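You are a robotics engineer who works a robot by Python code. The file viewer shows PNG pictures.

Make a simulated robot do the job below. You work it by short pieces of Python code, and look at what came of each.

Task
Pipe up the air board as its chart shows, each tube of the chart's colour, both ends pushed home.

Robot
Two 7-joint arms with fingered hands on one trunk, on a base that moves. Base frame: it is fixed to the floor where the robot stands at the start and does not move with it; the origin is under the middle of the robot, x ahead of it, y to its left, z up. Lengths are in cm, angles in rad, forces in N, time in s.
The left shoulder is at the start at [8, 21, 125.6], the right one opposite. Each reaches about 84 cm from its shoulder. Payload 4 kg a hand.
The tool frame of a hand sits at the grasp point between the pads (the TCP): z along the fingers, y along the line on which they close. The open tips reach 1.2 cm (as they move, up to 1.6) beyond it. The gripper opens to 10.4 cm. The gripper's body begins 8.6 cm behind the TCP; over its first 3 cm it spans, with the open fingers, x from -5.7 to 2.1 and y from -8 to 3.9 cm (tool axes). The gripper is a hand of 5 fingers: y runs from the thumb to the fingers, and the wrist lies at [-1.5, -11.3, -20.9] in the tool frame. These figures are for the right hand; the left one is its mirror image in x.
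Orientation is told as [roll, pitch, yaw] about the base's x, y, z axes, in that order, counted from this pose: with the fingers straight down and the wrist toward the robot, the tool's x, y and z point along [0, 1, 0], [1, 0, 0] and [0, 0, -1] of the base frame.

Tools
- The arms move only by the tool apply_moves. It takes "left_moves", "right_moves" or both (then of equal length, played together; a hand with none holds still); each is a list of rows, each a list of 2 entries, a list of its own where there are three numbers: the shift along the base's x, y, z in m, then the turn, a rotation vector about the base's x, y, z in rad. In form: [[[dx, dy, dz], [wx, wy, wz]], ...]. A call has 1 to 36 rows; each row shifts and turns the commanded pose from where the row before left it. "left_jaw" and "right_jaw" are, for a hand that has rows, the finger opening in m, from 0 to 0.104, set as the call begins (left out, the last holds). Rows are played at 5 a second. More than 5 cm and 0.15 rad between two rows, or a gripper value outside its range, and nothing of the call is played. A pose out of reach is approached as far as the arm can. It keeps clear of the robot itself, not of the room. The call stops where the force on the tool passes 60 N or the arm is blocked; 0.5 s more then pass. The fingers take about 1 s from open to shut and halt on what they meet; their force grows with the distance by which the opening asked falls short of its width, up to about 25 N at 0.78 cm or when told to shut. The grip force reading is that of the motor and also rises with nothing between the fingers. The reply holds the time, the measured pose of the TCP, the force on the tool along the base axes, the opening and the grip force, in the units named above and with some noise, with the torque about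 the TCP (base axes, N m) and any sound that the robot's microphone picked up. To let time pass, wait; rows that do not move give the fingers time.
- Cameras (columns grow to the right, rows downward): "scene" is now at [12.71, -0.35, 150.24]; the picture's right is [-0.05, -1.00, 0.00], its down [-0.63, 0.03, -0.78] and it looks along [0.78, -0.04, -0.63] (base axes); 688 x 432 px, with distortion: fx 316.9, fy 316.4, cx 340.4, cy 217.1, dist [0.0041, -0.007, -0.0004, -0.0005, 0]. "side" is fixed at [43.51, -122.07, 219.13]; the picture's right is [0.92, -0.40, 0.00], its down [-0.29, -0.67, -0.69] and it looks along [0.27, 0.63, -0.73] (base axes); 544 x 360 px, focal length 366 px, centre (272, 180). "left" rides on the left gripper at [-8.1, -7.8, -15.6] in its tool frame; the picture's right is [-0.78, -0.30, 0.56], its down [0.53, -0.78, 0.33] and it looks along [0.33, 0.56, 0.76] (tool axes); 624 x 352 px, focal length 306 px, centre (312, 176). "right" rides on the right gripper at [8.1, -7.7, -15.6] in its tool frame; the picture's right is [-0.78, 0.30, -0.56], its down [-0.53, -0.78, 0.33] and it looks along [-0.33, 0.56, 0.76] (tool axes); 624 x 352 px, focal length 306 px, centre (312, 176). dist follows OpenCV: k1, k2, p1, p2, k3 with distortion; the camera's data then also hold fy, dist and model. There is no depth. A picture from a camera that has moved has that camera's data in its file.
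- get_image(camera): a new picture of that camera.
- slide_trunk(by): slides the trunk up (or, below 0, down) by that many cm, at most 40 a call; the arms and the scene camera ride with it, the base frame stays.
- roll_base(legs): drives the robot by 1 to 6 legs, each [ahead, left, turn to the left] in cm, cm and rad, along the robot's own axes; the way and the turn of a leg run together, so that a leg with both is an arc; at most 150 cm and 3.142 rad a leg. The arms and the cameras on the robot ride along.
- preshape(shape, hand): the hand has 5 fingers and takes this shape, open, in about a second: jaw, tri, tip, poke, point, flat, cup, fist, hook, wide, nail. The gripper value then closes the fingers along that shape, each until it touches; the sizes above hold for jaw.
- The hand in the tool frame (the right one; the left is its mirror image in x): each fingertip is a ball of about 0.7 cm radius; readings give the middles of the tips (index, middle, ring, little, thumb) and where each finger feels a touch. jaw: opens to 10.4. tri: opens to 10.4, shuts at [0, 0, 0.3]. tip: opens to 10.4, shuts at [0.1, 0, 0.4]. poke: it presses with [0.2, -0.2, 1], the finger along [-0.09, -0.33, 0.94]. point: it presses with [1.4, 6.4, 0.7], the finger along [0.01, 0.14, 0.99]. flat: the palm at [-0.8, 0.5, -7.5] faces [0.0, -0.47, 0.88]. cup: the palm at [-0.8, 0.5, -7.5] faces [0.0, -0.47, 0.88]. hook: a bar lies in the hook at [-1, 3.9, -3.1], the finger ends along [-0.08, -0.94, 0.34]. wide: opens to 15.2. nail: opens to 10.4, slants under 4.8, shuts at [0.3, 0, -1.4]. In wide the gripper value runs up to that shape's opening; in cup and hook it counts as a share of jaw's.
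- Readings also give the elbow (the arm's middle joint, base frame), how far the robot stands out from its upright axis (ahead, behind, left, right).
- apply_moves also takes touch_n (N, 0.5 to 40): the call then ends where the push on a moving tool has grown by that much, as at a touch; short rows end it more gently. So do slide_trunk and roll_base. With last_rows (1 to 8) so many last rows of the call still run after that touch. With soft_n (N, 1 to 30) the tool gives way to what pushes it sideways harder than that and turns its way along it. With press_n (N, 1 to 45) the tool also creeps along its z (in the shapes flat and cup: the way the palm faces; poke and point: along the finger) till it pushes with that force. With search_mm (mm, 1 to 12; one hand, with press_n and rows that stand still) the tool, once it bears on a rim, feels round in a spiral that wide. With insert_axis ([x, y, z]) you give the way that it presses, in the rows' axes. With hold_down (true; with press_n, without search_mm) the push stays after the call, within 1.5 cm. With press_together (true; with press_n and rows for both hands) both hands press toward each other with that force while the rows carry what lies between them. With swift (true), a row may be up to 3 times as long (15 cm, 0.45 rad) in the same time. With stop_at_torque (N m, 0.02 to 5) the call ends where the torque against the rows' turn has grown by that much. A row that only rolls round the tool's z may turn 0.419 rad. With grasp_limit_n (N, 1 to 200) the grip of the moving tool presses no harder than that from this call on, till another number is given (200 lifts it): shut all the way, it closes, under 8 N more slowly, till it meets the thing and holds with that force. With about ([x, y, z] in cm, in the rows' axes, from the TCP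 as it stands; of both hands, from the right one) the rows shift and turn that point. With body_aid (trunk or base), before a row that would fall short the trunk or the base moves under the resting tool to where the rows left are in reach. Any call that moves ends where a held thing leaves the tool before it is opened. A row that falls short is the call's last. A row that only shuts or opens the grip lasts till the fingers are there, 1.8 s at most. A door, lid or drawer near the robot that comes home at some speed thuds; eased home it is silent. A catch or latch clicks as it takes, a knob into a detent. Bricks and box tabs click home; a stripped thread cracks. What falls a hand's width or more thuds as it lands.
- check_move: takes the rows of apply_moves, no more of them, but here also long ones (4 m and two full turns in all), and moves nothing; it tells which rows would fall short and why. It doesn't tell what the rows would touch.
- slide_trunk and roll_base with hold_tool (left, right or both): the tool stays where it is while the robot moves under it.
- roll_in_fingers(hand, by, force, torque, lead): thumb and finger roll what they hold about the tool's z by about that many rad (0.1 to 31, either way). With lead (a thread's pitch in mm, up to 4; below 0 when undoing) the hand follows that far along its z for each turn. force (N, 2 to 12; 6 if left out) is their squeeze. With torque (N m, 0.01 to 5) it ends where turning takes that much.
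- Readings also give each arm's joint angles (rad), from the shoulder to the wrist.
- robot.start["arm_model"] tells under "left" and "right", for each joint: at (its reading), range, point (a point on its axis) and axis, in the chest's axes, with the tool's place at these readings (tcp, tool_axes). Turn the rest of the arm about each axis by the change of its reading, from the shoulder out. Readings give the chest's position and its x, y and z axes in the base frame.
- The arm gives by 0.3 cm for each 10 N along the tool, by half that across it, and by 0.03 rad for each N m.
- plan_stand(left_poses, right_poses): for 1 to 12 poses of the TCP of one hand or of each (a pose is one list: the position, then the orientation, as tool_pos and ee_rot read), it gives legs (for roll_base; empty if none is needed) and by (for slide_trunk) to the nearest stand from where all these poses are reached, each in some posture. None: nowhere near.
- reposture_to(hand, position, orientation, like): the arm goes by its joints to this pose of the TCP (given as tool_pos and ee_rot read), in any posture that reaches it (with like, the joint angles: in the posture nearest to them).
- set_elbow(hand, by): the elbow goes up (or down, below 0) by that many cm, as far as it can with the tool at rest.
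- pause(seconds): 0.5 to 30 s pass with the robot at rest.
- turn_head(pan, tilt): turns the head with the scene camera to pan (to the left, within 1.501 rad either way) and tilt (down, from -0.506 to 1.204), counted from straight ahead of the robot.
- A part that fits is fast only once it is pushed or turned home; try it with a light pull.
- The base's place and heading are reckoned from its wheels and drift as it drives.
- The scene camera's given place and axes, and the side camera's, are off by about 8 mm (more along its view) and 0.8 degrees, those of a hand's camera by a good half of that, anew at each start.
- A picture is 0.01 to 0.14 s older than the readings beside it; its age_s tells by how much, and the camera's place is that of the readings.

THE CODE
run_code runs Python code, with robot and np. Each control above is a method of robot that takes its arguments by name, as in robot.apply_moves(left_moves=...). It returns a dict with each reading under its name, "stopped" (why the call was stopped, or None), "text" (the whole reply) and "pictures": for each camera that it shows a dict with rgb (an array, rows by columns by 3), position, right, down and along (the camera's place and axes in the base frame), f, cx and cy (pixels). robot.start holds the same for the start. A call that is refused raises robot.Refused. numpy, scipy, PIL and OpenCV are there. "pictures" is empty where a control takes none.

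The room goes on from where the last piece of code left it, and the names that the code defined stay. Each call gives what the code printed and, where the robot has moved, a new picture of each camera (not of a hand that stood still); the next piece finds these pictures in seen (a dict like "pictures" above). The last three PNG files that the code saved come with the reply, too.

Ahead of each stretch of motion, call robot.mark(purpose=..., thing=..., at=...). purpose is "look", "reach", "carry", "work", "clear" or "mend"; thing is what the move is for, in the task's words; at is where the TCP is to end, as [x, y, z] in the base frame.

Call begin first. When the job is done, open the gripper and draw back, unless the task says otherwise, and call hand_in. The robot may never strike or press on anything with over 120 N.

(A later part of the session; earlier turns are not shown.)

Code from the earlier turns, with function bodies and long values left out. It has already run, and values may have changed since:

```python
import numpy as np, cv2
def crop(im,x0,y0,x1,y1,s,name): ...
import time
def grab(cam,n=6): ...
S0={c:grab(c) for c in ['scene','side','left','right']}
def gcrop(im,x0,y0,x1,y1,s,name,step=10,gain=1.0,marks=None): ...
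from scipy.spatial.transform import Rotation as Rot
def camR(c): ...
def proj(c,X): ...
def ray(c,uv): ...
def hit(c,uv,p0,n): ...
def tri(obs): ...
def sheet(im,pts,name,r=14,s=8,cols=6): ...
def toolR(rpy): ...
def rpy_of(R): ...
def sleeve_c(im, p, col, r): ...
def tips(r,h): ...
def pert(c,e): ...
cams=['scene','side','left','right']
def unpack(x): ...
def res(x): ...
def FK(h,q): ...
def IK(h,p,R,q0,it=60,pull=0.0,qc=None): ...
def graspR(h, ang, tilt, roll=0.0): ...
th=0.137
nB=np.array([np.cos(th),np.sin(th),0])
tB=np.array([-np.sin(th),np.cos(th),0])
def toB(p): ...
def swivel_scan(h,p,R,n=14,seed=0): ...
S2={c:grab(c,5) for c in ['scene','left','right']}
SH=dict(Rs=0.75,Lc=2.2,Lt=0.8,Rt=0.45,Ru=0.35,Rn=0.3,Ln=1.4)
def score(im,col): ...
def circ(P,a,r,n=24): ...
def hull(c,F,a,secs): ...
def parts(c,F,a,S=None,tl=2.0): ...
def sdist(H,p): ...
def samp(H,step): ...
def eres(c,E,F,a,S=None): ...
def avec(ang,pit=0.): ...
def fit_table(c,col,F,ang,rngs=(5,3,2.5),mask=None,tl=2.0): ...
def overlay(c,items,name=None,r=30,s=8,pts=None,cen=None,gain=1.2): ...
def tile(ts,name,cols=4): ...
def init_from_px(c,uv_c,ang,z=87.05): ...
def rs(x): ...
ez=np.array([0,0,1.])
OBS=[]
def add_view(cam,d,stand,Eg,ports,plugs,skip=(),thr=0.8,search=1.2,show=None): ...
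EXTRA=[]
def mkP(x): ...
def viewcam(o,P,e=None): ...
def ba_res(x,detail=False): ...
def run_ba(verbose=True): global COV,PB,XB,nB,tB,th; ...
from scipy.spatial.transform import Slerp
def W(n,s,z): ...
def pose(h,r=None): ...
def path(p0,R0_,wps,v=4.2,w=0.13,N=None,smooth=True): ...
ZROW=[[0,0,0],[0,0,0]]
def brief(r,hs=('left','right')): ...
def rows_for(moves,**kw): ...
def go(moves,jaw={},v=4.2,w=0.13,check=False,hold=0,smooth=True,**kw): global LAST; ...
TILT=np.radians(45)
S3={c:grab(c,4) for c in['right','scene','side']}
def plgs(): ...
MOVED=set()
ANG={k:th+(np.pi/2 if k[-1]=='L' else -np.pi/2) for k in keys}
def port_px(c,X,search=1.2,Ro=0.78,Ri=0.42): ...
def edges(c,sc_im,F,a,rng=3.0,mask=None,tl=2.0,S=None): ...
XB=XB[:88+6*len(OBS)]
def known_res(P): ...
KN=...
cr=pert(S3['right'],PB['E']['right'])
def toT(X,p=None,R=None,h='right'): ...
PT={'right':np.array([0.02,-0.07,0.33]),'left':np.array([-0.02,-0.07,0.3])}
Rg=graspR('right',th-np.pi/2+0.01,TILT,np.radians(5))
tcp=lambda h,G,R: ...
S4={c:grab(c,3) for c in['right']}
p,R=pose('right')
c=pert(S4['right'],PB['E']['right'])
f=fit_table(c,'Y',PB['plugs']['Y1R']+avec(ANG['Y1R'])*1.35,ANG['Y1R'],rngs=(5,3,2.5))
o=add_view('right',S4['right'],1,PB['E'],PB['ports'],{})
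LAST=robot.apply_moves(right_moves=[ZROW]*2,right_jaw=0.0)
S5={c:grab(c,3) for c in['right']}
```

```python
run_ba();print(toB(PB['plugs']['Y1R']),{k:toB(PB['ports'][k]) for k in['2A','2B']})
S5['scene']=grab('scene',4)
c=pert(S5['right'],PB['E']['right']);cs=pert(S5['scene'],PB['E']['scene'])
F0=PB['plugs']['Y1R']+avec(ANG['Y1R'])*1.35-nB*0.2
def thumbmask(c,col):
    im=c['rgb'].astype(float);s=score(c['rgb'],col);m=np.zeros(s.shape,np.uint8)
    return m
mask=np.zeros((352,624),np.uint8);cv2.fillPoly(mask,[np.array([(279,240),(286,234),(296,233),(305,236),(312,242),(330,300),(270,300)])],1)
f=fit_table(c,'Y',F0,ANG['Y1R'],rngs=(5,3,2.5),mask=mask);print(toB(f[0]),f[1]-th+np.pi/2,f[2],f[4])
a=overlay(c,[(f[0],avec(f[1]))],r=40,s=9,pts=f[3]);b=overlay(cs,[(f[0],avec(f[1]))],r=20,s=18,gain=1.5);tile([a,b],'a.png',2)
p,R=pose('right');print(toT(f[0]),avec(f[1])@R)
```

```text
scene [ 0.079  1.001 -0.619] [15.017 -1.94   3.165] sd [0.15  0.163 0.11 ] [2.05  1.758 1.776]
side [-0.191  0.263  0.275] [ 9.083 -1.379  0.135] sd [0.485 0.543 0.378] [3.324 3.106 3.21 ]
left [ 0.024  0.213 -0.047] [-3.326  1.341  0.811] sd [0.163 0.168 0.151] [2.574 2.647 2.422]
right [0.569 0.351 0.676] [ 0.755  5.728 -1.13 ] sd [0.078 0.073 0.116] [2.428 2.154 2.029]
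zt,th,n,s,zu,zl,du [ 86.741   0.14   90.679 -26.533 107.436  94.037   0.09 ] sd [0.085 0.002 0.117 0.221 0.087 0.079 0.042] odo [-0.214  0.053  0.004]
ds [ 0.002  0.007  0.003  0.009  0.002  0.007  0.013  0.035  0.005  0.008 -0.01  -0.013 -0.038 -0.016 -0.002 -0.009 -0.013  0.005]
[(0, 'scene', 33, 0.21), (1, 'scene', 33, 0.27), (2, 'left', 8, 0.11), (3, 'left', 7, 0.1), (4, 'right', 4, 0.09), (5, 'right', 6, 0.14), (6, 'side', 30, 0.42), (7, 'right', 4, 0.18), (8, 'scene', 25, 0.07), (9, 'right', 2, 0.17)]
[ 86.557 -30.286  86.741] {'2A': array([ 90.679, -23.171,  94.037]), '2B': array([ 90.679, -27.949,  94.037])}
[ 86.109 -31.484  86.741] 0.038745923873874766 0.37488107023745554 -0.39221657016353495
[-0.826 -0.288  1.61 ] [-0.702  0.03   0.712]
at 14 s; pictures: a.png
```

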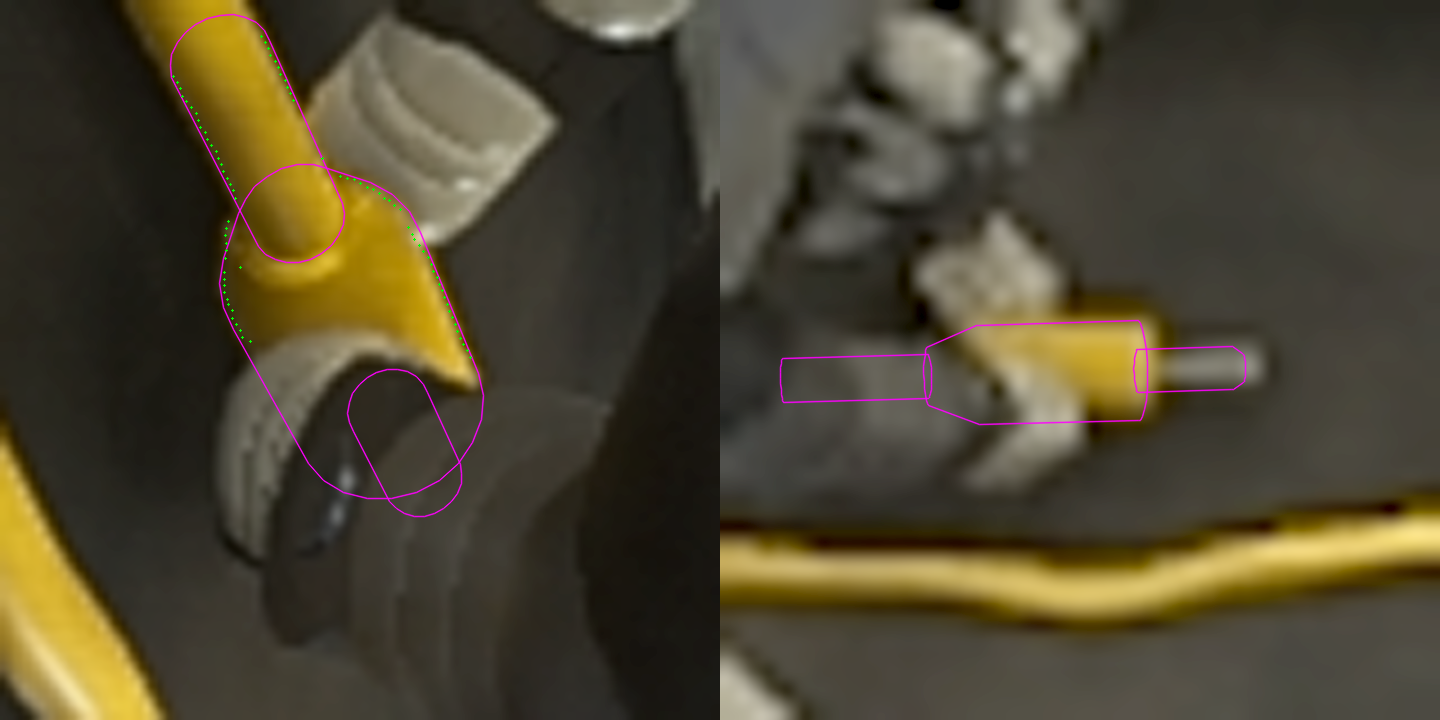

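```python
def insR(h,aT,roll=0.):
    aT=np.array(aT)/np.linalg.norm(aT);y=np.array([0,1.,0]);y=y-aT*(aT@y);y/=np.linalg.norm(y)
    yW=tB*(1 if h=='right' else -1)
    R=np.stack([nB,yW,np.cross(nB,yW)],1)@np.stack([aT,y,np.cross(aT,y)],1).T
    return Rot.from_rotvec(nB*roll).as_matrix()@R
def mid(Ra,Rb,u): return Slerp([0,1],Rot.from_matrix([Ra,Rb]))(u).as_matrix()
HELD={}
HELD['right']=dict(F=np.array([-0.98,-0.28,1.76]),a=np.array([-0.702,0.03,0.712]),col='Y')
def at_port(h,k,gap,R=None,roll=0.,off=(0,0)):
    H=HELD[h];R=insR(h,H['a'],roll) if R is None else R
    tip=H['F']+H['a']*SH['Ln']
    return PB['ports'][k]-nB*gap+tB*off[0]+ez*off[1]-R@tip,R
p,R=pose('right');pe,Re=at_port('right','2B',2.5);MOVED|={'Y1R','Y1L'}
print(toB(pe),rpy_of(Re))
wp=[(W(85.3,-29.7,89.3),R),(W(83.0,-29,92.8),mid(R,Re,0.4)),(pe,Re)]
go({'right':wp},check=True)
robot.mark(purpose="carry",thing="yellow tube to port 2B",at=pe.tolist())
go({'right':wp},v=2.5)
S6={c:grab(c,4) for c in['right','scene','left']}
c=pert(S6['right'],PB['E']['right']);cs=pert(S6['scene'],PB['E']['scene']);p,R=pose('right');H=HELD['right'];it=[(p+R@H['F'],R@H['a'])]
a=overlay(c,it,r=40,s=9);b=overlay(cs,it,r=20,s=18,gain=1.5);tile([a,b],'a.png',2)
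```

```text
[ 84.797 -27.611  94.575] [-0.792  0.     1.681]
14 rows: every row is in reach
right fingertips at the last pose, as now bent (base frame): [[87.8, -14.5, 94.2], [84.5, -16.1, 99.1], [85.1, -16.5, 100.8], [85.6, -16.4, 101.9], [88.2, -16.7, 94.4]]
t=16.8 stopped=stopped in row 10 (right hand): the held thing left the tool; the commanded pose is now the measured one
 right B[ 82.967 -28.556  93.53 ] rpy[-0.808, -0.032, 1.048] F_B[ 0.3  0.4 -0.6] tq[0.0, 0.03, 0.01] open 0.00 grip 8.3 tips [[0.25, 0.55, 0.49], [-0.02, -0.77, 0.36]] q[0.099, 0.244, -0.513, 1.733, -0.166, -0.972, -0.696] elbB[ 40. -41.  96.]
  right joints allow a turn about the tool's z of: [3.316, -3.491]
  stopped in row 10 (right hand): the held thing left the tool; the commanded pose is now the measured one
at 17 s; pictures: scene, right, side, a.png
```

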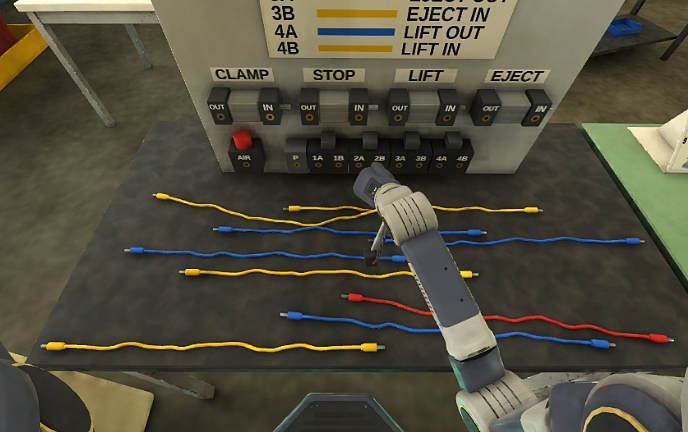

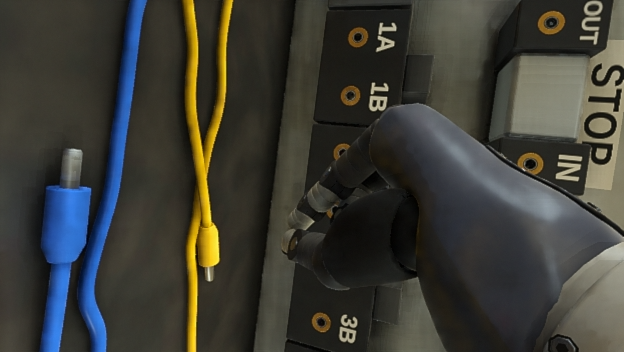

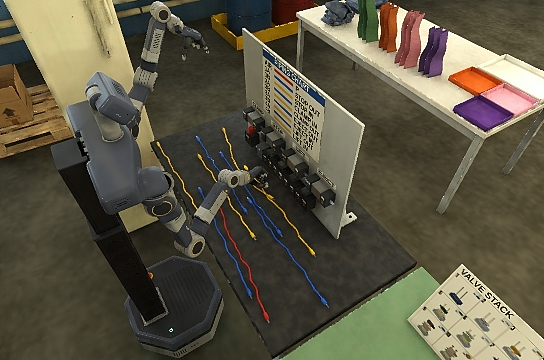

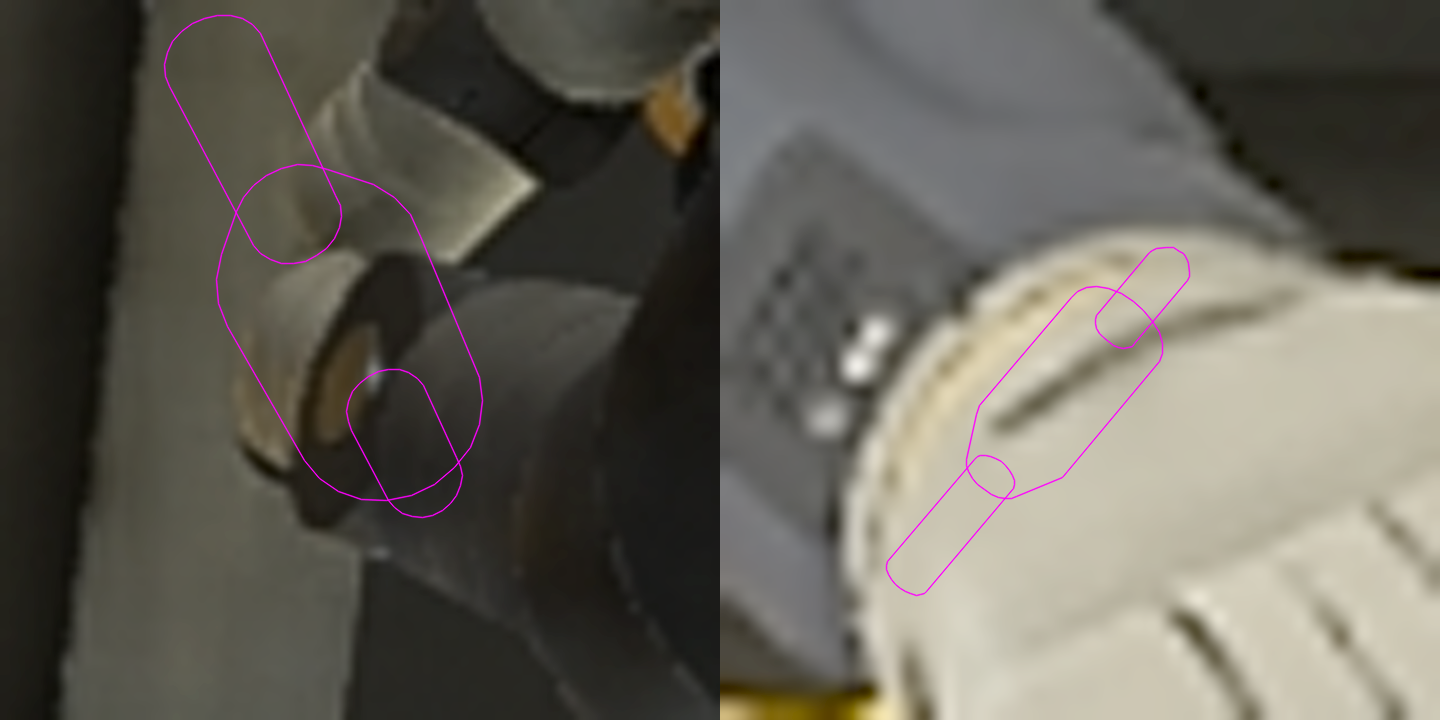

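```python
HELD.pop('right')
o=add_view('right',S6['right'],1,PB['E'],PB['ports'],{k:v for k,v in plgs().items() if k=='B2L'},thr=0.9);print(list(o['ports']),list(o['plugs']))
run_ba()
c=pert(S6['right'],PB['E']['right'])
ang=th-np.pi/2+0.1
f=fit_table(c,'Y',init_from_px(c,(208.5,247),ang,PB['zt']),ang,rngs=(5,3,2.5));print(toB(f[0]),f[1]-th+np.pi/2,f[2],f[4])
a=overlay(c,[(f[0],avec(f[1]))],'a.png',r=75,s=7,pts=f[3],cen=(205,225))
for uv in[(192,350),(191,300),(191,270),(191,240),(195,210),(212,140),(220,90),(222,50)]:print('Y2',toB(hit(c,uv,[0,0,PB['zt']-0.39],ez)))
for uv in[(205,210),(199,160),(192,100),(193,50),(188,5)]:print('Y1',toB(hit(c,uv,[0,0,PB['zt']],ez)))
gcrop(S6['scene']['rgb'],130,150,450,290,5,'b.png',step=20,gain=1.3);
```

```text
['STOP OUT', '1A', '1B', '3B'] []
scene [ 0.134  0.931 -0.539] [14.555 -2.667  2.101] sd [0.133 0.159 0.115] [1.963 1.725 1.714]
side [-0.226  0.309  0.195] [ 9.152 -2.522 -0.602] sd [0.492 0.558 0.378] [3.408 3.123 3.23 ]
left [ 0.114  0.066 -0.033] [-4.759  2.468 -0.003] sd [0.148 0.151 0.161] [2.496 2.578 2.338]
right [0.599 0.315 0.773] [ 1.023  4.236 -2.427] sd [0.098 0.068 0.086] [2.303 2.049 1.419]
zt,th,n,s,zu,zl,du [ 86.729   0.139  90.871 -26.54  107.464  94.028   0.04 ] sd [0.098 0.002 0.094 0.205 0.097 0.093 0.034] odo [-0.181  0.084  0.004]
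ds [ 0.001  0.009  0.011  0.01   0.01   0.01   0.018  0.049  0.008  0.009 -0.05  -0.036 -0.032 -0.022 -0.003 -0.003 -0.015  0.002]
[(0, 'scene', 33, 0.21), (1, 'scene', 33, 0.28), (2, 'left', 8, 0.11), (3, 'left', 7, 0.09), (4, 'right', 4, 0.09), (5, 'right', 6, 0.13), (6, 'side', 30, 0.41), (7, 'right', 4, 0.16), (8, 'scene', 25, 0.07), (9, 'right', 2, 0.26), (10, 'right', 4, 0.13)]
[ 84.452 -32.075  86.729] 0.2929621726941338 0.37476682190484434 0.04981410627724002
Y2 [ 84.216 -38.527  86.339]
Y2 [ 83.447 -34.613  86.339]
Y2 [ 83.079 -32.432  86.339]
Y2 [ 82.725 -30.34   86.339]
Y2 [ 82.788 -28.374  86.339]
Y2 [ 83.76  -23.696  86.339]
Y2 [ 84.02  -20.255  86.339]
Y2 [ 83.734 -17.667  86.339]
Y1 [ 83.302 -28.365  86.729]
Y1 [ 82.093 -25.096  86.729]
Y1 [ 80.847 -21.673  86.729]
Y1 [ 80.47  -18.951  86.729]
Y1 [ 79.7   -16.857  86.729]
at 17 s; pictures: a.png, b.png
```

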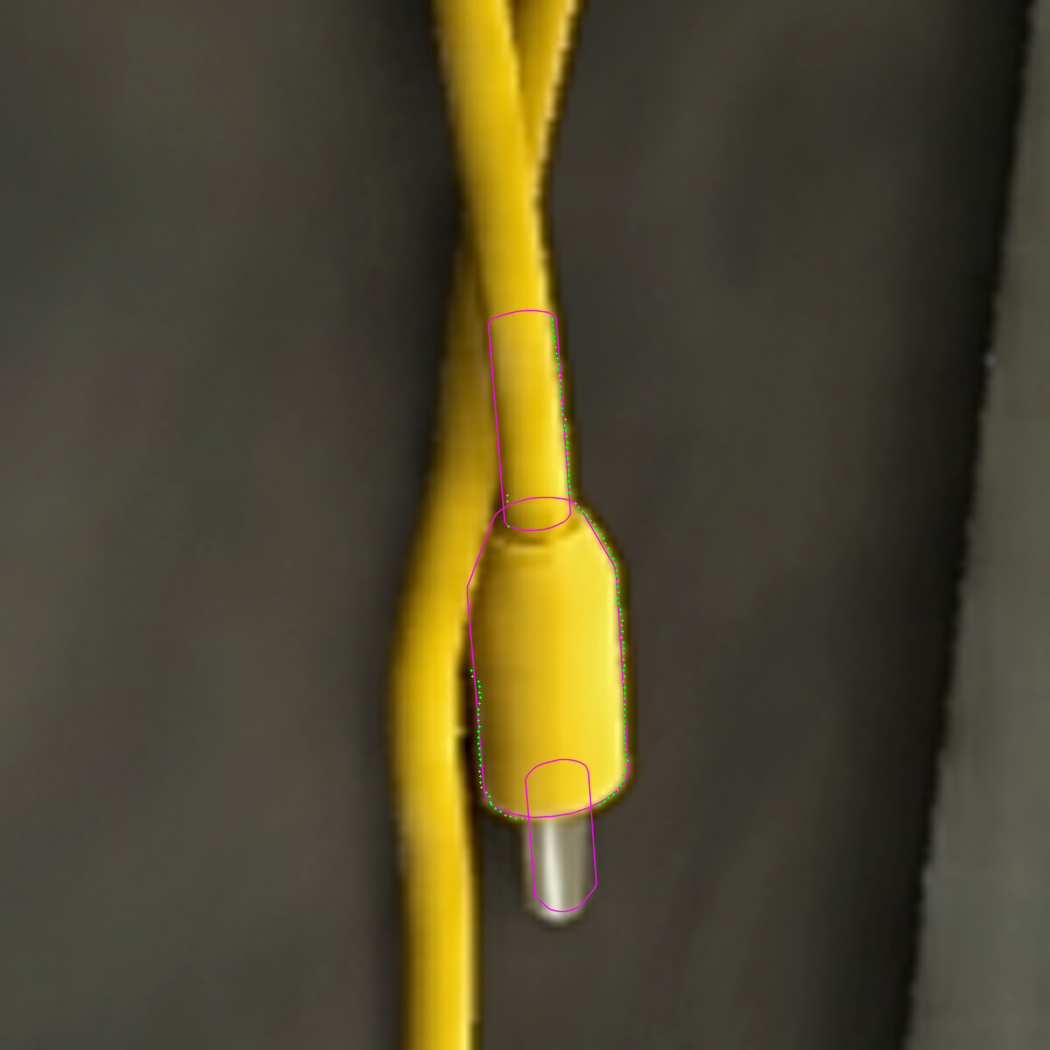

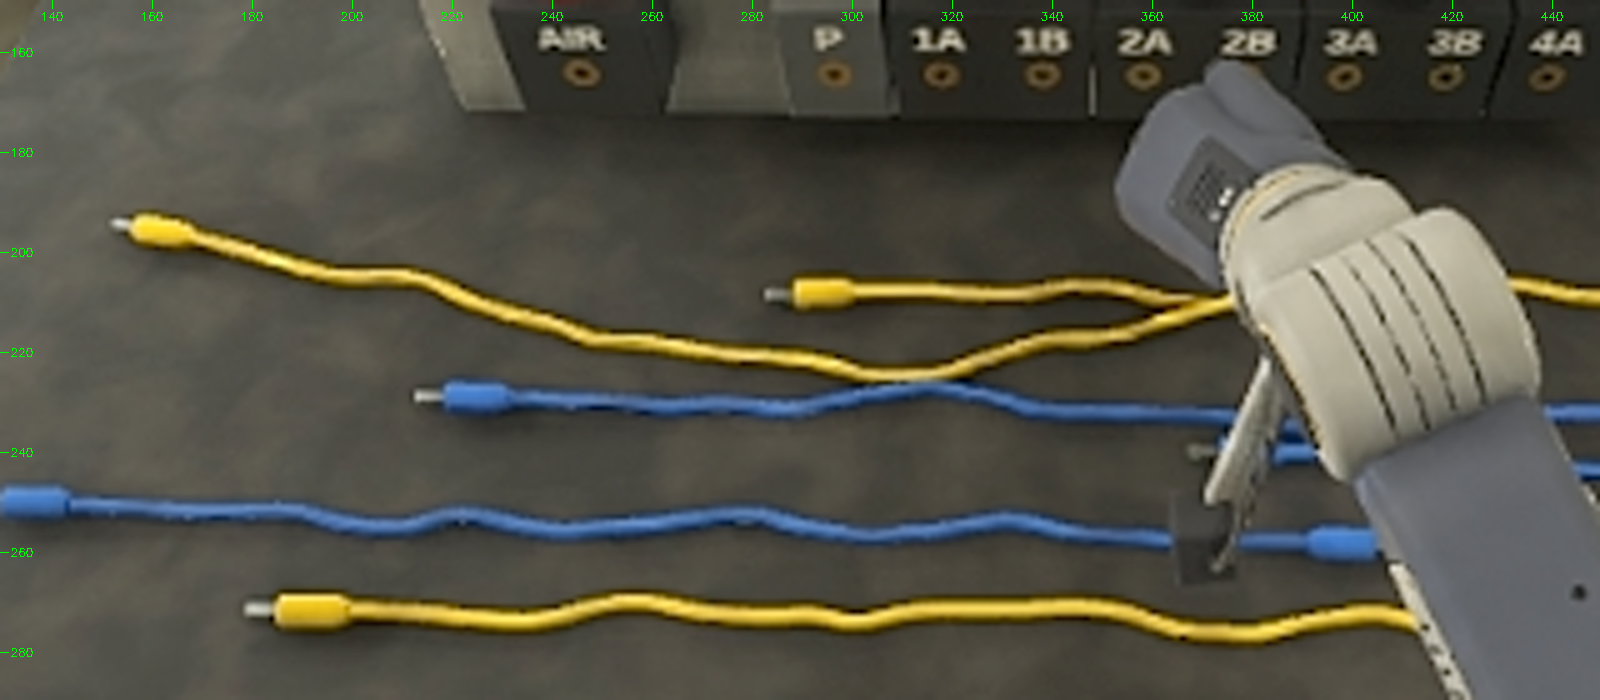

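```python
cs=pert(S6['scene'],PB['E']['scene']);cl=pert(S6['left'],PB['E']['left'])
ang=th+np.pi/2-0.22
f=fit_table(cs,'Y',init_from_px(cs,(161.5,195.7),ang,PB['zt']),ang,rngs=(3,2.5,2.5));print(toB(f[0]),f[1]-th-np.pi/2,f[2],f[4])
f2=fit_table(cl,'Y',f[0],f[1],rngs=(3,2.5,2.5));print(toB(f2[0]),f2[1]-th-np.pi/2,f2[2],f2[4])
tile([overlay(cs,[(f[0],avec(f[1]))],r=20,s=12,pts=f[3]),overlay(cl,[(f2[0],avec(f2[1]))],r=20,s=12,pts=f2[3])],'a.png')
FL,aL=f2[0],f2[1]
RgL=graspR('left',aL,TILT);GL=FL-avec(aL)*1.2
wpL=[(W(78,22,108),mid(pose('left')[1],RgL,0.75)),(tcp('left',GL+ez*3.5,RgL),RgL)]
go({'left':wpL},check=True)
go({'left':wpL+[(tcp('left',GL,RgL),RgL)]},check=True)
```

```text
[87.441 26.776 86.729] -0.24600750912709124 0.3694504963173064 -0.03545451058427426
[87.296 26.329 86.729] -0.23875759372431027 0.22041579932389932 0.1409201493172286
13 rows: every row is in reach
left fingertips at the last pose, as now bent (base frame): [[88.4, 35.9, 90.5], [82.1, 33.7, 94.6], [81.7, 34.3, 96.3], [81.7, 34.8, 97.6], [76.7, 37.1, 90.5]]
14 rows: every row is in reach
left fingertips at the last pose, as now bent (base frame): [[88.5, 36.0, 87.0], [82.1, 33.8, 91.1], [81.8, 34.4, 92.8], [81.7, 34.8, 94.0], [76.7, 37.1, 87.0]]
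at 17 s; pictures: scene, side, a.png
```

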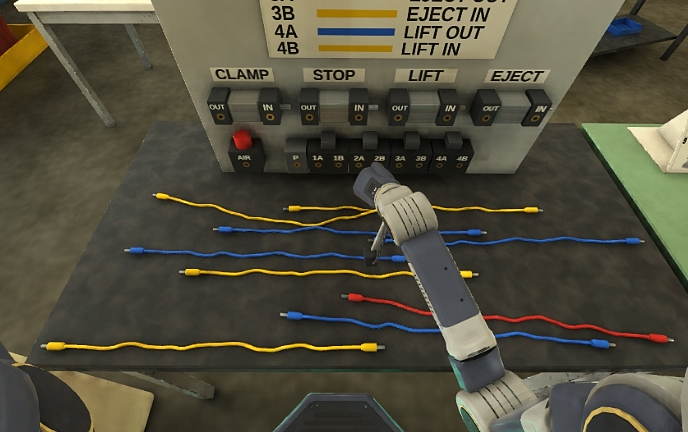

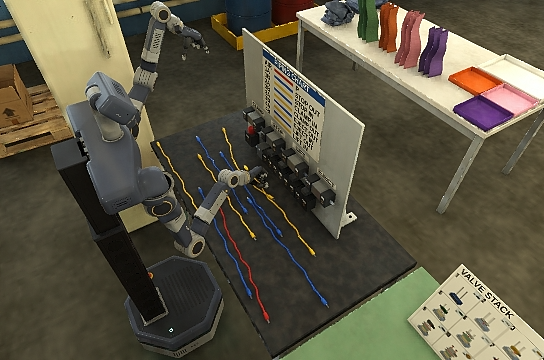

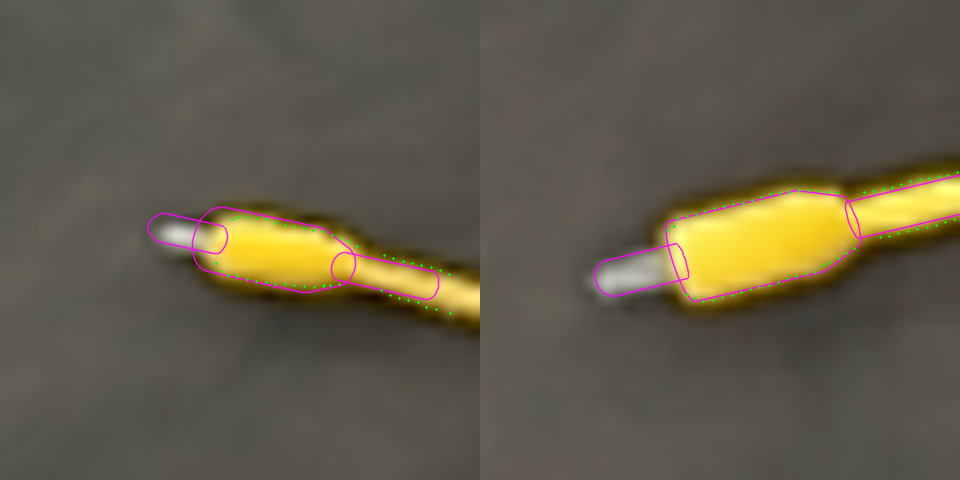

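```python
FR,aR=f[0],f[1]
c=pert(S6['right'],PB['E']['right']);ang=th-np.pi/2+0.28
fr=fit_table(c,'Y',init_from_px(c,(208.5,247),ang,PB['zt']),ang,rngs=(3,2.5));FR,aR=fr[0],fr[1];print(toB(FR),aR-th+np.pi/2)
RgR=graspR('right',aR+0.03,TILT);GR=FR-avec(aR)*1.2
wpR=[(tcp('right',GR+ez*3.3+RgR[:,1]*0.5,RgR),RgR)]
robot.mark(purpose="mend",thing="yellow tube for 2B, both ends",at=wpR[-1][0].tolist())
go({'left':wpL,'right':wpR},jaw={'left':2.7,'right':2.7})
S7={c:grab(c,3) for c in['right','left']}
tile([gcrop(S7['right']['rgb'],180,100,400,320,4,None,step=20,gain=1.4,marks=proj(pert(S7['right'],PB['E']['right']),tips(LAST,'right')[[0,4]])),gcrop(S7['left']['rgb'],224,100,444,320,4,None,step=20,gain=1.4,marks=proj(pert(S7['left'],PB['E']['left']),tips(LAST,'left')[[0,4]]))],'a.png')
```

```text
[ 84.458 -32.08   86.729] 0.293451659931081
t=20.4 stopped=None
 left B[86.784 24.614 90.57 ] rpy[0.779, 0.0, -0.103] F_B[-0.5 -0.3  0.3] tq[0.01, 0.01, 0.0] open 2.43 grip 0.1 tips [[-0.02, 1.93, 0.4], [0.06, -2.21, 0.34]] q[1.079, 0.904, -1.478, 1.372, 0.07, -0.916, 0.082] elbB[ 44.  24. 107.]
 right B[ 84.461 -30.534  90.37 ] rpy[-0.782, 0.0, 0.466] F_B[-0.5  0.1 -0.2] tq[0.01, 0.05, -0.02] open 2.49 grip 0.1 tips [[0.02, 1.98, 0.47], [0.05, -2.15, 0.41]] q[-0.159, 0.459, -0.476, 1.379, -0.637, -1.297, 0.065] elbB[ 46. -39.  98.]
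  left joints allow a turn about the tool's z of: [2.094, -2.269]
  right joints allow a turn about the tool's z of: [1.571, -2.094]
at 20 s; pictures: scene, right, left, side, a.png
```

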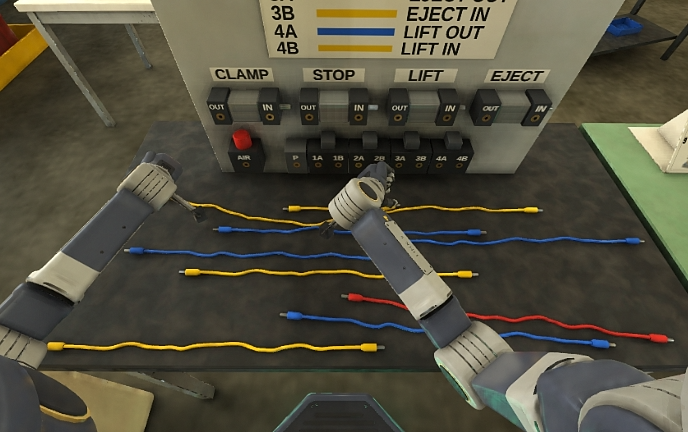

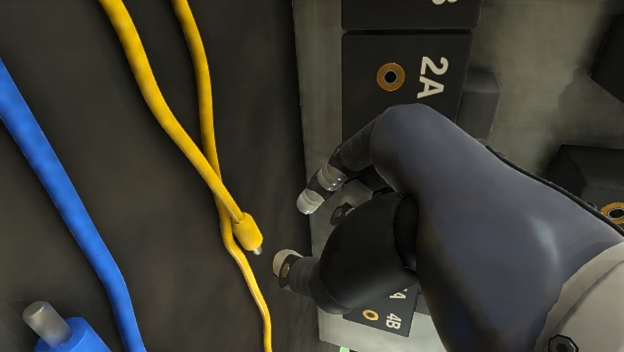

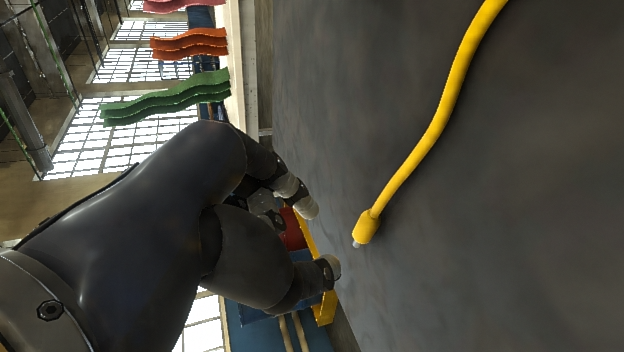

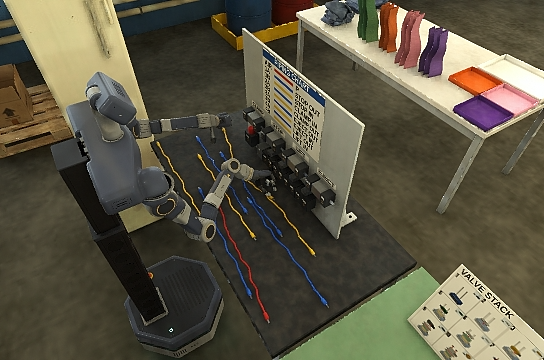

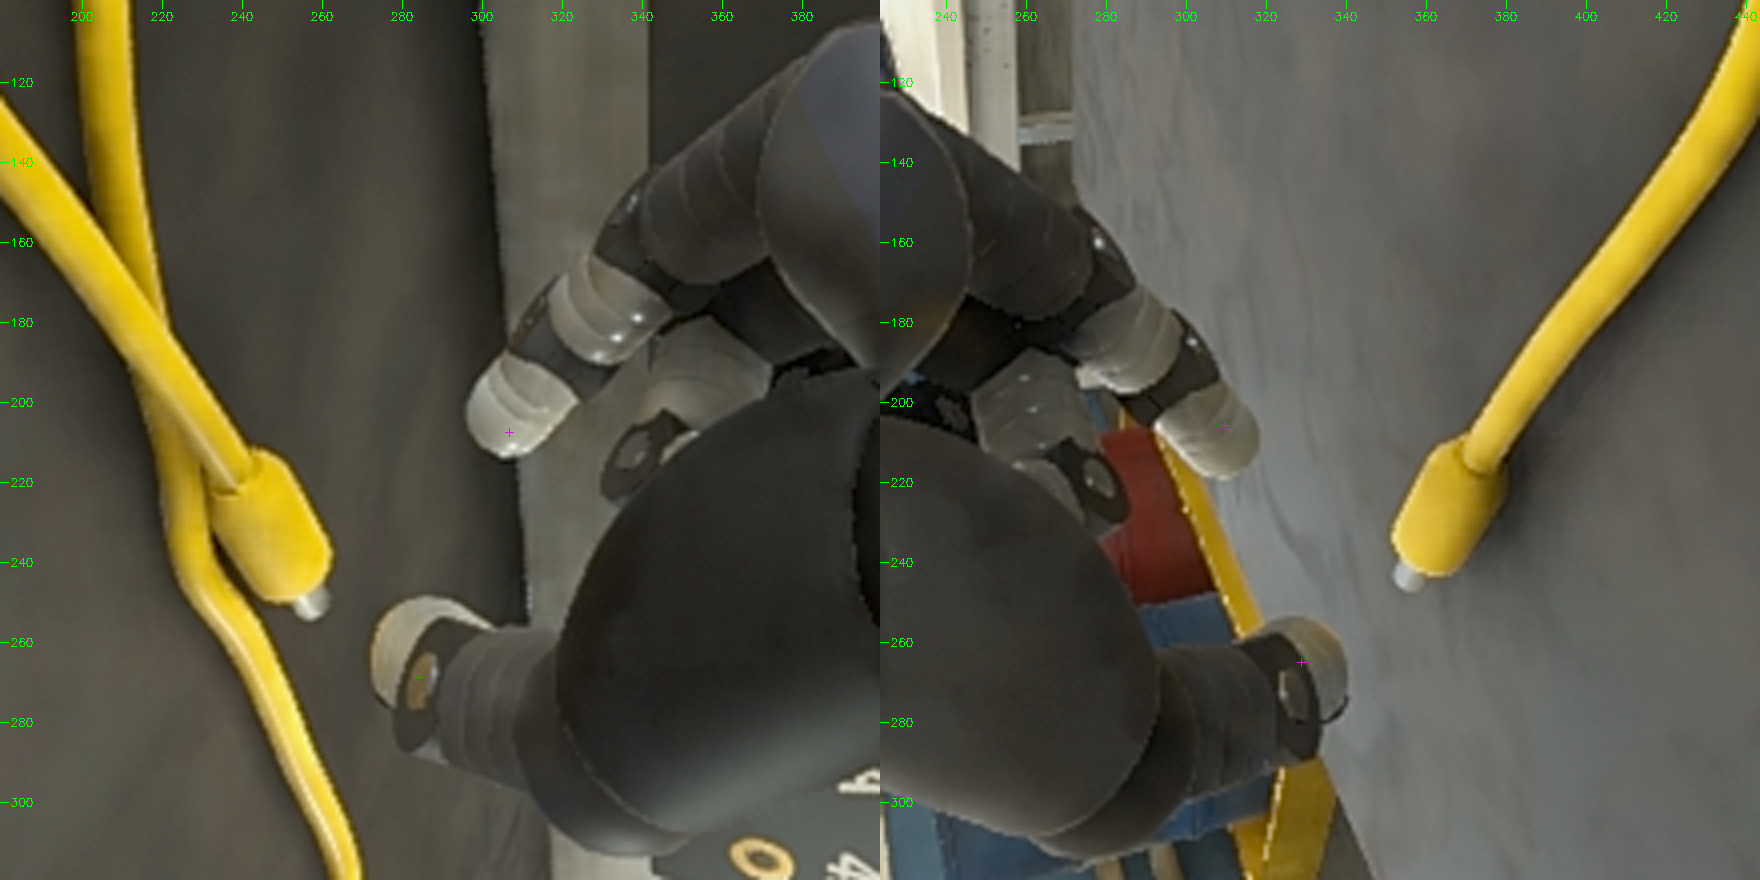

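```python
MNT={}
st=robot.start
for h in['left','right']:
    Ps=[];Rs=[]
    for r_,c_ in[(st,S0[h])]:
        p,R=pose(h,r_);Ps.append((c_['position']-p)@R);Rs.append(camR(c_)@R)
    print(h,Ps,Rs)
p2={'left':(np.array([73.33,33.885,135.985]),toolR([-0.001,0.002,0.14])),'right':(np.array([72.245,-40.58,98.045]),toolR([-0.003,0.001,0.139]))}
PM=[];RM=[]
Mx=np.diag([-1,1,1.])
for h in['left','right']:
    for (p,R),c_ in[(pose(h,st),S0[h]),(p2[h],S2[h])]:
        a=(c_['position']-p)@R;b=camR(c_)@R
        if h=='left':a=a@Mx;b=Mx@b@Mx
        PM.append(a);RM.append(b);print(h,a,b.ravel())
pm=np.mean(PM,0);rm=Rot.from_matrix(RM).mean().as_matrix()
MNT={'right':(pm,rm),'left':(pm@Mx,Mx@rm@Mx)}
def cpose(h,d):
    pm,rm=MNT[h];U,_,Vt=np.linalg.svd(camR(d));R=(U@Vt).T@rm;return d['position']-R@pm,R
for h in['left','right']:
    p,R=cpose(h,S7[h]);print(h,toB(p),rpy_of(R),'reply',toB(pose(h)[0]),LAST[h+'_ee_rot'],'cmd',toB((wpL if h=='left' else wpR)[-1][0]),rpy_of((wpL if h=='left' else wpR)[-1][1]))
for S in(S3,S4,S5,S6):p,R=cpose('right',S['right']);print(toB(p),rpy_of(R))
for i in range(3):d=robot.get_image(camera='right')['pictures']['right'];print(d['position'],d['along'],d['age_s'])
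```

```text
left [array([ -8.158,  -7.85 , -15.736])] [array([[-0.775, -0.297,  0.557],
       [ 0.537, -0.775,  0.333],
       [ 0.333,  0.557,  0.761]])]
right [array([  7.921,  -7.924, -15.698])] [array([[-0.777,  0.295, -0.556],
       [-0.534, -0.776,  0.335],
       [-0.333,  0.557,  0.761]])]
left [  8.158  -7.85  -15.736] [-0.775  0.297 -0.557 -0.537 -0.775  0.333 -0.333  0.557  0.761]
left [  8.167  -7.724 -15.701] [-0.776  0.296 -0.557 -0.535 -0.777  0.332 -0.334  0.556  0.761]
right [  7.921  -7.924 -15.698] [-0.777  0.295 -0.556 -0.534 -0.776  0.335 -0.333  0.557  0.761]
right [  8.177  -7.625 -15.662] [-0.776  0.298 -0.556 -0.536 -0.777  0.331 -0.333  0.555  0.762]
left [86.801 24.859 90.671] [ 0.782 -0.    -0.101] reply [86.784 24.614 90.57 ] [0.779, 0.0, -0.103] cmd [87.034 24.954 90.455] [ 0.785  0.    -0.1  ]
right [ 84.768 -30.513  90.239] [-0.783  0.001  0.465] reply [ 84.461 -30.534  90.37 ] [-0.782, 0.0, 0.466] cmd [ 84.582 -30.543  90.277] [-0.785  0.     0.462]
[ 82.428 -29.693  92.587] [-0.783  0.003  0.153]
[ 86.286 -29.515  87.279] [-0.789 -0.086  0.148]
[ 86.288 -29.482  87.286] [-0.788 -0.087  0.148]
[ 83.122 -28.43   93.538] [-0.805 -0.031  1.049]
[73.68 -6.96 95.66] [ 0.844 -0.442 -0.305] 0.037
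[73.68 -6.96 95.66] [ 0.844 -0.442 -0.305] 0.037
[73.68 -6.96 95.66] [ 0.844 -0.442 -0.305] 0.037
at 20 s; pictures: none, as the robot has not moved
```

```python
CP={}
def look(h,n=2):
    d=grab(h,n);CP[h]=cpose(h,d);return d
def pose(h,r=None):
    if r is not None: return np.array(r[h+'_tool_pos'],float),toolR(r[h+'_ee_rot'])
    return CP[h]
for h in CP.keys()|{'left','right'}:CP[h]=cpose(h,S7[h])
def go(moves,jaw={},v=4.2,w=0.13,check=False,hold=0,smooth=True,**kw):
    global LAST
    rows=rows_for(moves,v=v,w=w,smooth=smooth)
    a={h+'_moves':x+[ZROW]*hold for h,x in rows.items()}
    if check:
        r=robot.check_move(**a);print(len(list(a.values())[0]),'rows:',r['text'].split('\nleft fingertips')[0].split('\nright fingertips')[0]);return r
    a.update({h+'_jaw':j/100 for h,j in jaw.items()})
    return act(list(moves),**a,**kw)
V={}
def act(hs,**a):
    global LAST
    LAST=robot.apply_moves(**a);brief(LAST,hs)
    for h in hs:
        robot.get_image(camera=h);V[h]=look(h)
    return LAST
def Tw(h,d,x): p,R=cpose(h,d);return p+R@np.array(x)
KN.clear()
KN+=[('right',S3['right'],Tw('right',S3['right'],[0.03,1.96,0.4]),np.array([307.7,202.5]),1.0),('right',S3['right'],Tw('right',S3['right'],[0.02,-2.15,0.33]),np.array([287.0,261.8]),1.2),
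     ('left',S7['left'],Tw('left',S7['left'],[-0.02,1.95,0.4]),np.array([308.0,208.0]),1.0),('left',S7['left'],Tw('left',S7['left'],[0.0,-2.17,0.33]),np.array([328,266.5]),1.2)]
def ba_res(x,detail=False):
    P=mkP(x);r=[];det=[]
    for c in cams:
        f=1 if c in('scene','side') else 0.6
        r+=[P['E'][c][:3]/np.array([.6,.6,.8])/f,P['E'][c][3:]/0.011/f]
    r+=[P['odo']/np.array([.5,.5,.006]),P['ds']/0.02,[P['du']/0.03]]
    for i,o in enumerate(OBS):
        e=x[88+6*i:94+6*i];c=viewcam(o,P,e);r+=[e/np.array([.1,.1,.1,.001,.001,.001])]
        X=[P['ports'][k] for k in o['ports']]+[P['plugs'][k] for k in o['plugs']]
        if not X:continue
        U=np.array(list(o['ports'].values())+list(o['plugs'].values()));d=proj(c,X)-U
        sg=np.array([0.6 if o['cam']=='side' else 0.2]*len(o['ports'])+[0.6 if o['cam']=='side' else 0.4]*len(o['plugs']))
        r.append((d/sg[:,None]).ravel());det.append((i,o['cam'],len(X),round(float(np.sqrt((d**2).mean())),2)))
    for f in EXTRA:r.append(f(P))
    return det if detail else np.concatenate(r)
o=add_view('right',S7['right'],1,PB['E'],PB['ports'],{},thr=0.9);print(list(o['ports']))
t=time.time();run_ba();print(time.time()-t)
for i,o in enumerate(OBS):print(i,o['cam'],XB[88+6*i:91+6*i],XB[91+6*i:94+6*i]*1000)
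print(known_res(PB))
for h,F,a in[('left',FL,aL),('right',FR,aR)]:
    c=pert(S7[h],PB['E'][h]);F=np.r_[F[:2],PB['zt']];f=fit_table(c,'Y',F,a,rngs=(8,5,3,2.5));print(h,toB(F),toB(f[0]),f[1]-a,f[2],f[4]);globals()['f_'+h]=f
tile([overlay(pert(S7[h],PB['E'][h]),[(f[0],avec(f[1]))],r=45,s=8,pts=f[3]) for h,f in[('left',f_left),('right',f_right)]],'a.png')
```

```text
['2A', '4B']
scene [ 0.167  1.011 -0.597] [14.088 -2.111  2.739] sd [0.159 0.167 0.118] [1.999 1.651 1.683]
side [-0.228  0.288  0.186] [ 9.342 -1.969 -0.627] sd [0.495 0.552 0.379] [3.38  3.111 3.212]
left [ 0.074  0.052 -0.054] [-3.157  1.377 -0.108] sd [0.066 0.079 0.141] [2.673 2.049 1.805]
right [0.554 0.37  0.705] [ 1.625  3.799 -2.569] sd [0.063 0.065 0.114] [2.273 2.039 1.28 ]
zt,th,n,s,zu,zl,du [ 86.744   0.14   90.782 -26.617 107.466  94.023   0.038] sd [0.091 0.002 0.107 0.199 0.083 0.08  0.029] odo [-0.156  0.022  0.005]
ds [ 0.004  0.012  0.018  0.009  0.011  0.009  0.016  0.029  0.007  0.007 -0.043 -0.026 -0.034 -0.017 -0.004 -0.009 -0.017 -0.007]
[(0, 'scene', 33, 0.21), (1, 'scene', 33, 0.3), (2, 'left', 8, 0.11), (3, 'left', 7, 0.08), (4, 'right', 4, 0.1), (5, 'right', 6, 0.09), (6, 'side', 30, 0.4), (7, 'right', 4, 0.11), (8, 'scene', 25, 0.08), (9, 'right', 2, 0.13), (10, 'right', 4, 0.1), (11, 'right', 2, 0.1)]
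5.948009967803955
0 scene [ 0.014  0.008 -0.022] [ 0.218 -0.126 -0.672]
1 scene [0.004 0.006 0.009] [-0.038  0.163  0.252]
2 left [-0.03  -0.029 -0.012] [-0.029  0.294  0.296]
3 left [ 0.045  0.042 -0.001] [-0.023 -0.262 -0.284]
4 right [-0.046  0.014  0.046] [-0.087  0.266  0.388]
5 right [0.092 0.034 0.007] [-0.094  0.096 -1.785]
6 side [-0.006  0.007  0.003] [ 0.059 -0.016 -0.005]
7 right [-0.025 -0.159  0.015] [-0.236  0.045 -0.302]
8 scene [-0.014  0.001  0.005] [-0.104 -0.053  0.355]
9 right [ 0.038 -0.028  0.139] [-0.016 -0.12   0.16 ]
10 right [ 0.091 -0.12  -0.038] [-0.235  0.138 -0.011]
11 right [-0.009  0.061 -0.082] [ 0.547 -0.532  0.788]
[-0.034  0.261 -0.506  0.545  0.307  0.186 -0.381 -0.254]
left [87.321 26.244 86.744] [87.357 26.704 86.744] -0.008649257598303262 0.4148900820076431 -0.1665633433791373
right [ 84.427 -32.162  86.744] [ 84.398 -32.247  86.744] 0.001478560608491497 0.20676900929808203 0.06986265365551415
at 20 s; pictures: a.png
```

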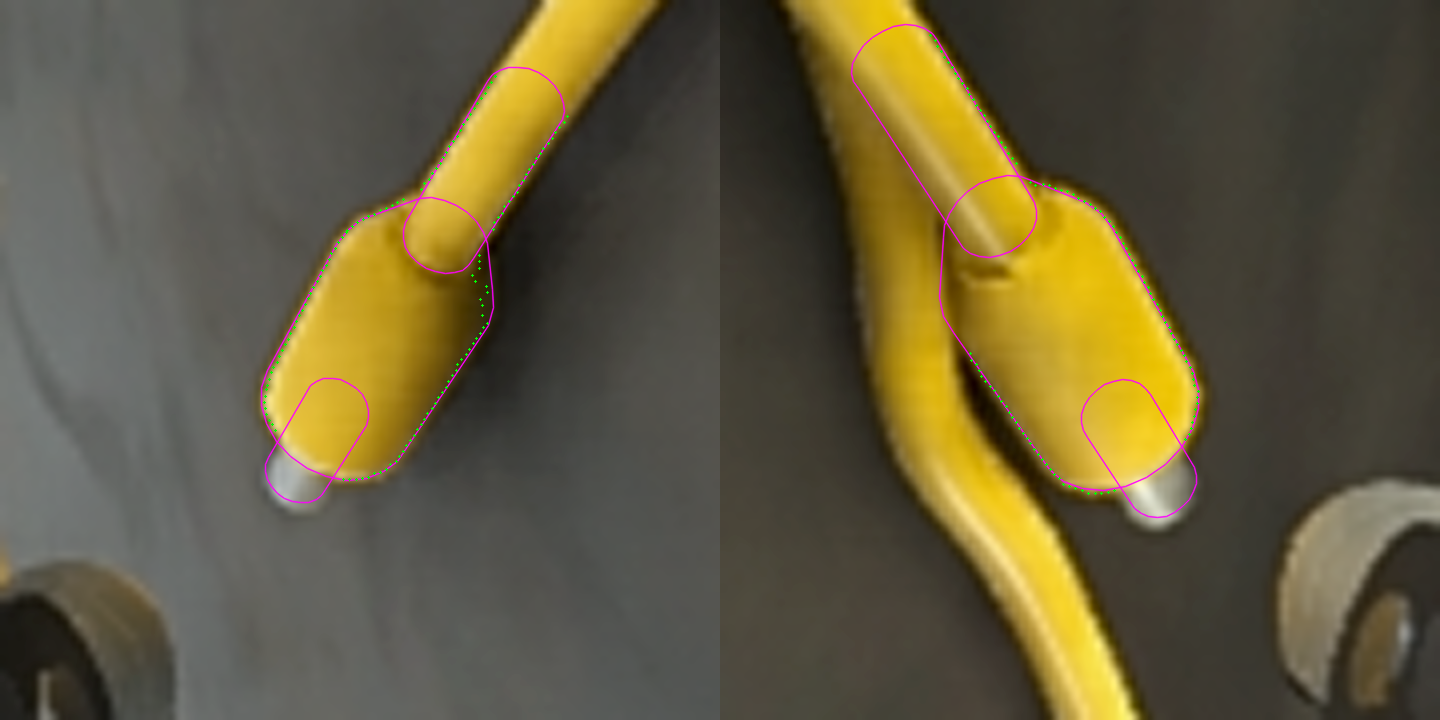

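```python
PT={'right':np.array([0.03,-0.1,0.37]),'left':np.array([-0.03,-0.1,0.37])}
FL,aL=f_left[0],f_left[1]
RgL=graspR('left',aL,TILT,np.radians(1.5));GL=FL-avec(aL)*1.25
print('index dz',(RgL@np.array([0,2,0]))[2])
robot.mark(purpose="mend",thing="yellow tube for 2B, left end",at=tcp('left',GL,RgL).tolist())
go({'left':[(tcp('left',GL+ez*1.5,RgL),RgL),(tcp('left',GL-ez*0.6,RgL),RgL)]},v=0.5,touch_n=3.5)
def tipsW(h): p,R=pose(h);return np.array([toB(p+R@np.array(LAST[h+'_fingertips'][i])) for i in(0,4)])
print(tipsW('left'),toB(GL))
c=pert(V['left'],PB['E']['left']);f=fit_table(c,'Y',FL,aL,rngs=(5,3,2.5));print(toB(f[0]),f[1]-aL,f[2],f[4])
overlay(c,[(f[0],avec(f[1]))],'a.png',r=55,s=8,pts=f[3]);
```

```text
index dz -0.05235389661574631
t=22.8 stopped=stopped in row 10 (left hand): the force on the tool changed by as much as was asked; the commanded pose now lies on the row's line, as far along as the tool got
 left B[87.218 25.149 87.1  ] rpy[0.789, 0.025, -0.11] F_B[-0.3  0.3  1.3] tq[0.01, 0.0, 0.02] open 2.69 grip 0.1 tips [[-0.02, 1.93, 0.4], [0.06, -2.21, 0.34]] q[1.045, 0.88, -1.504, 1.265, 0.026, -0.841, 0.113] elbB[ 44.  23. 106.]
  left_touch: [[-0.32, 2.19, 1.22], None, None, None, None]
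  left joints allow a turn about the tool's z of: [1.745, -1.92]
  stopped in row 10 (left hand): the force on the tool changed by as much as was asked; the commanded pose now lies on the row's line, as far along as the tool got
[[89.304 24.917 86.619]
 [85.299 25.95  86.816]] [87.05  25.492 86.744]
[87.019 26.004 86.744] -0.0038158102330931865 0.666528997672905 -0.6444774861783849
at 23 s; pictures: scene, left, side, a.png
```

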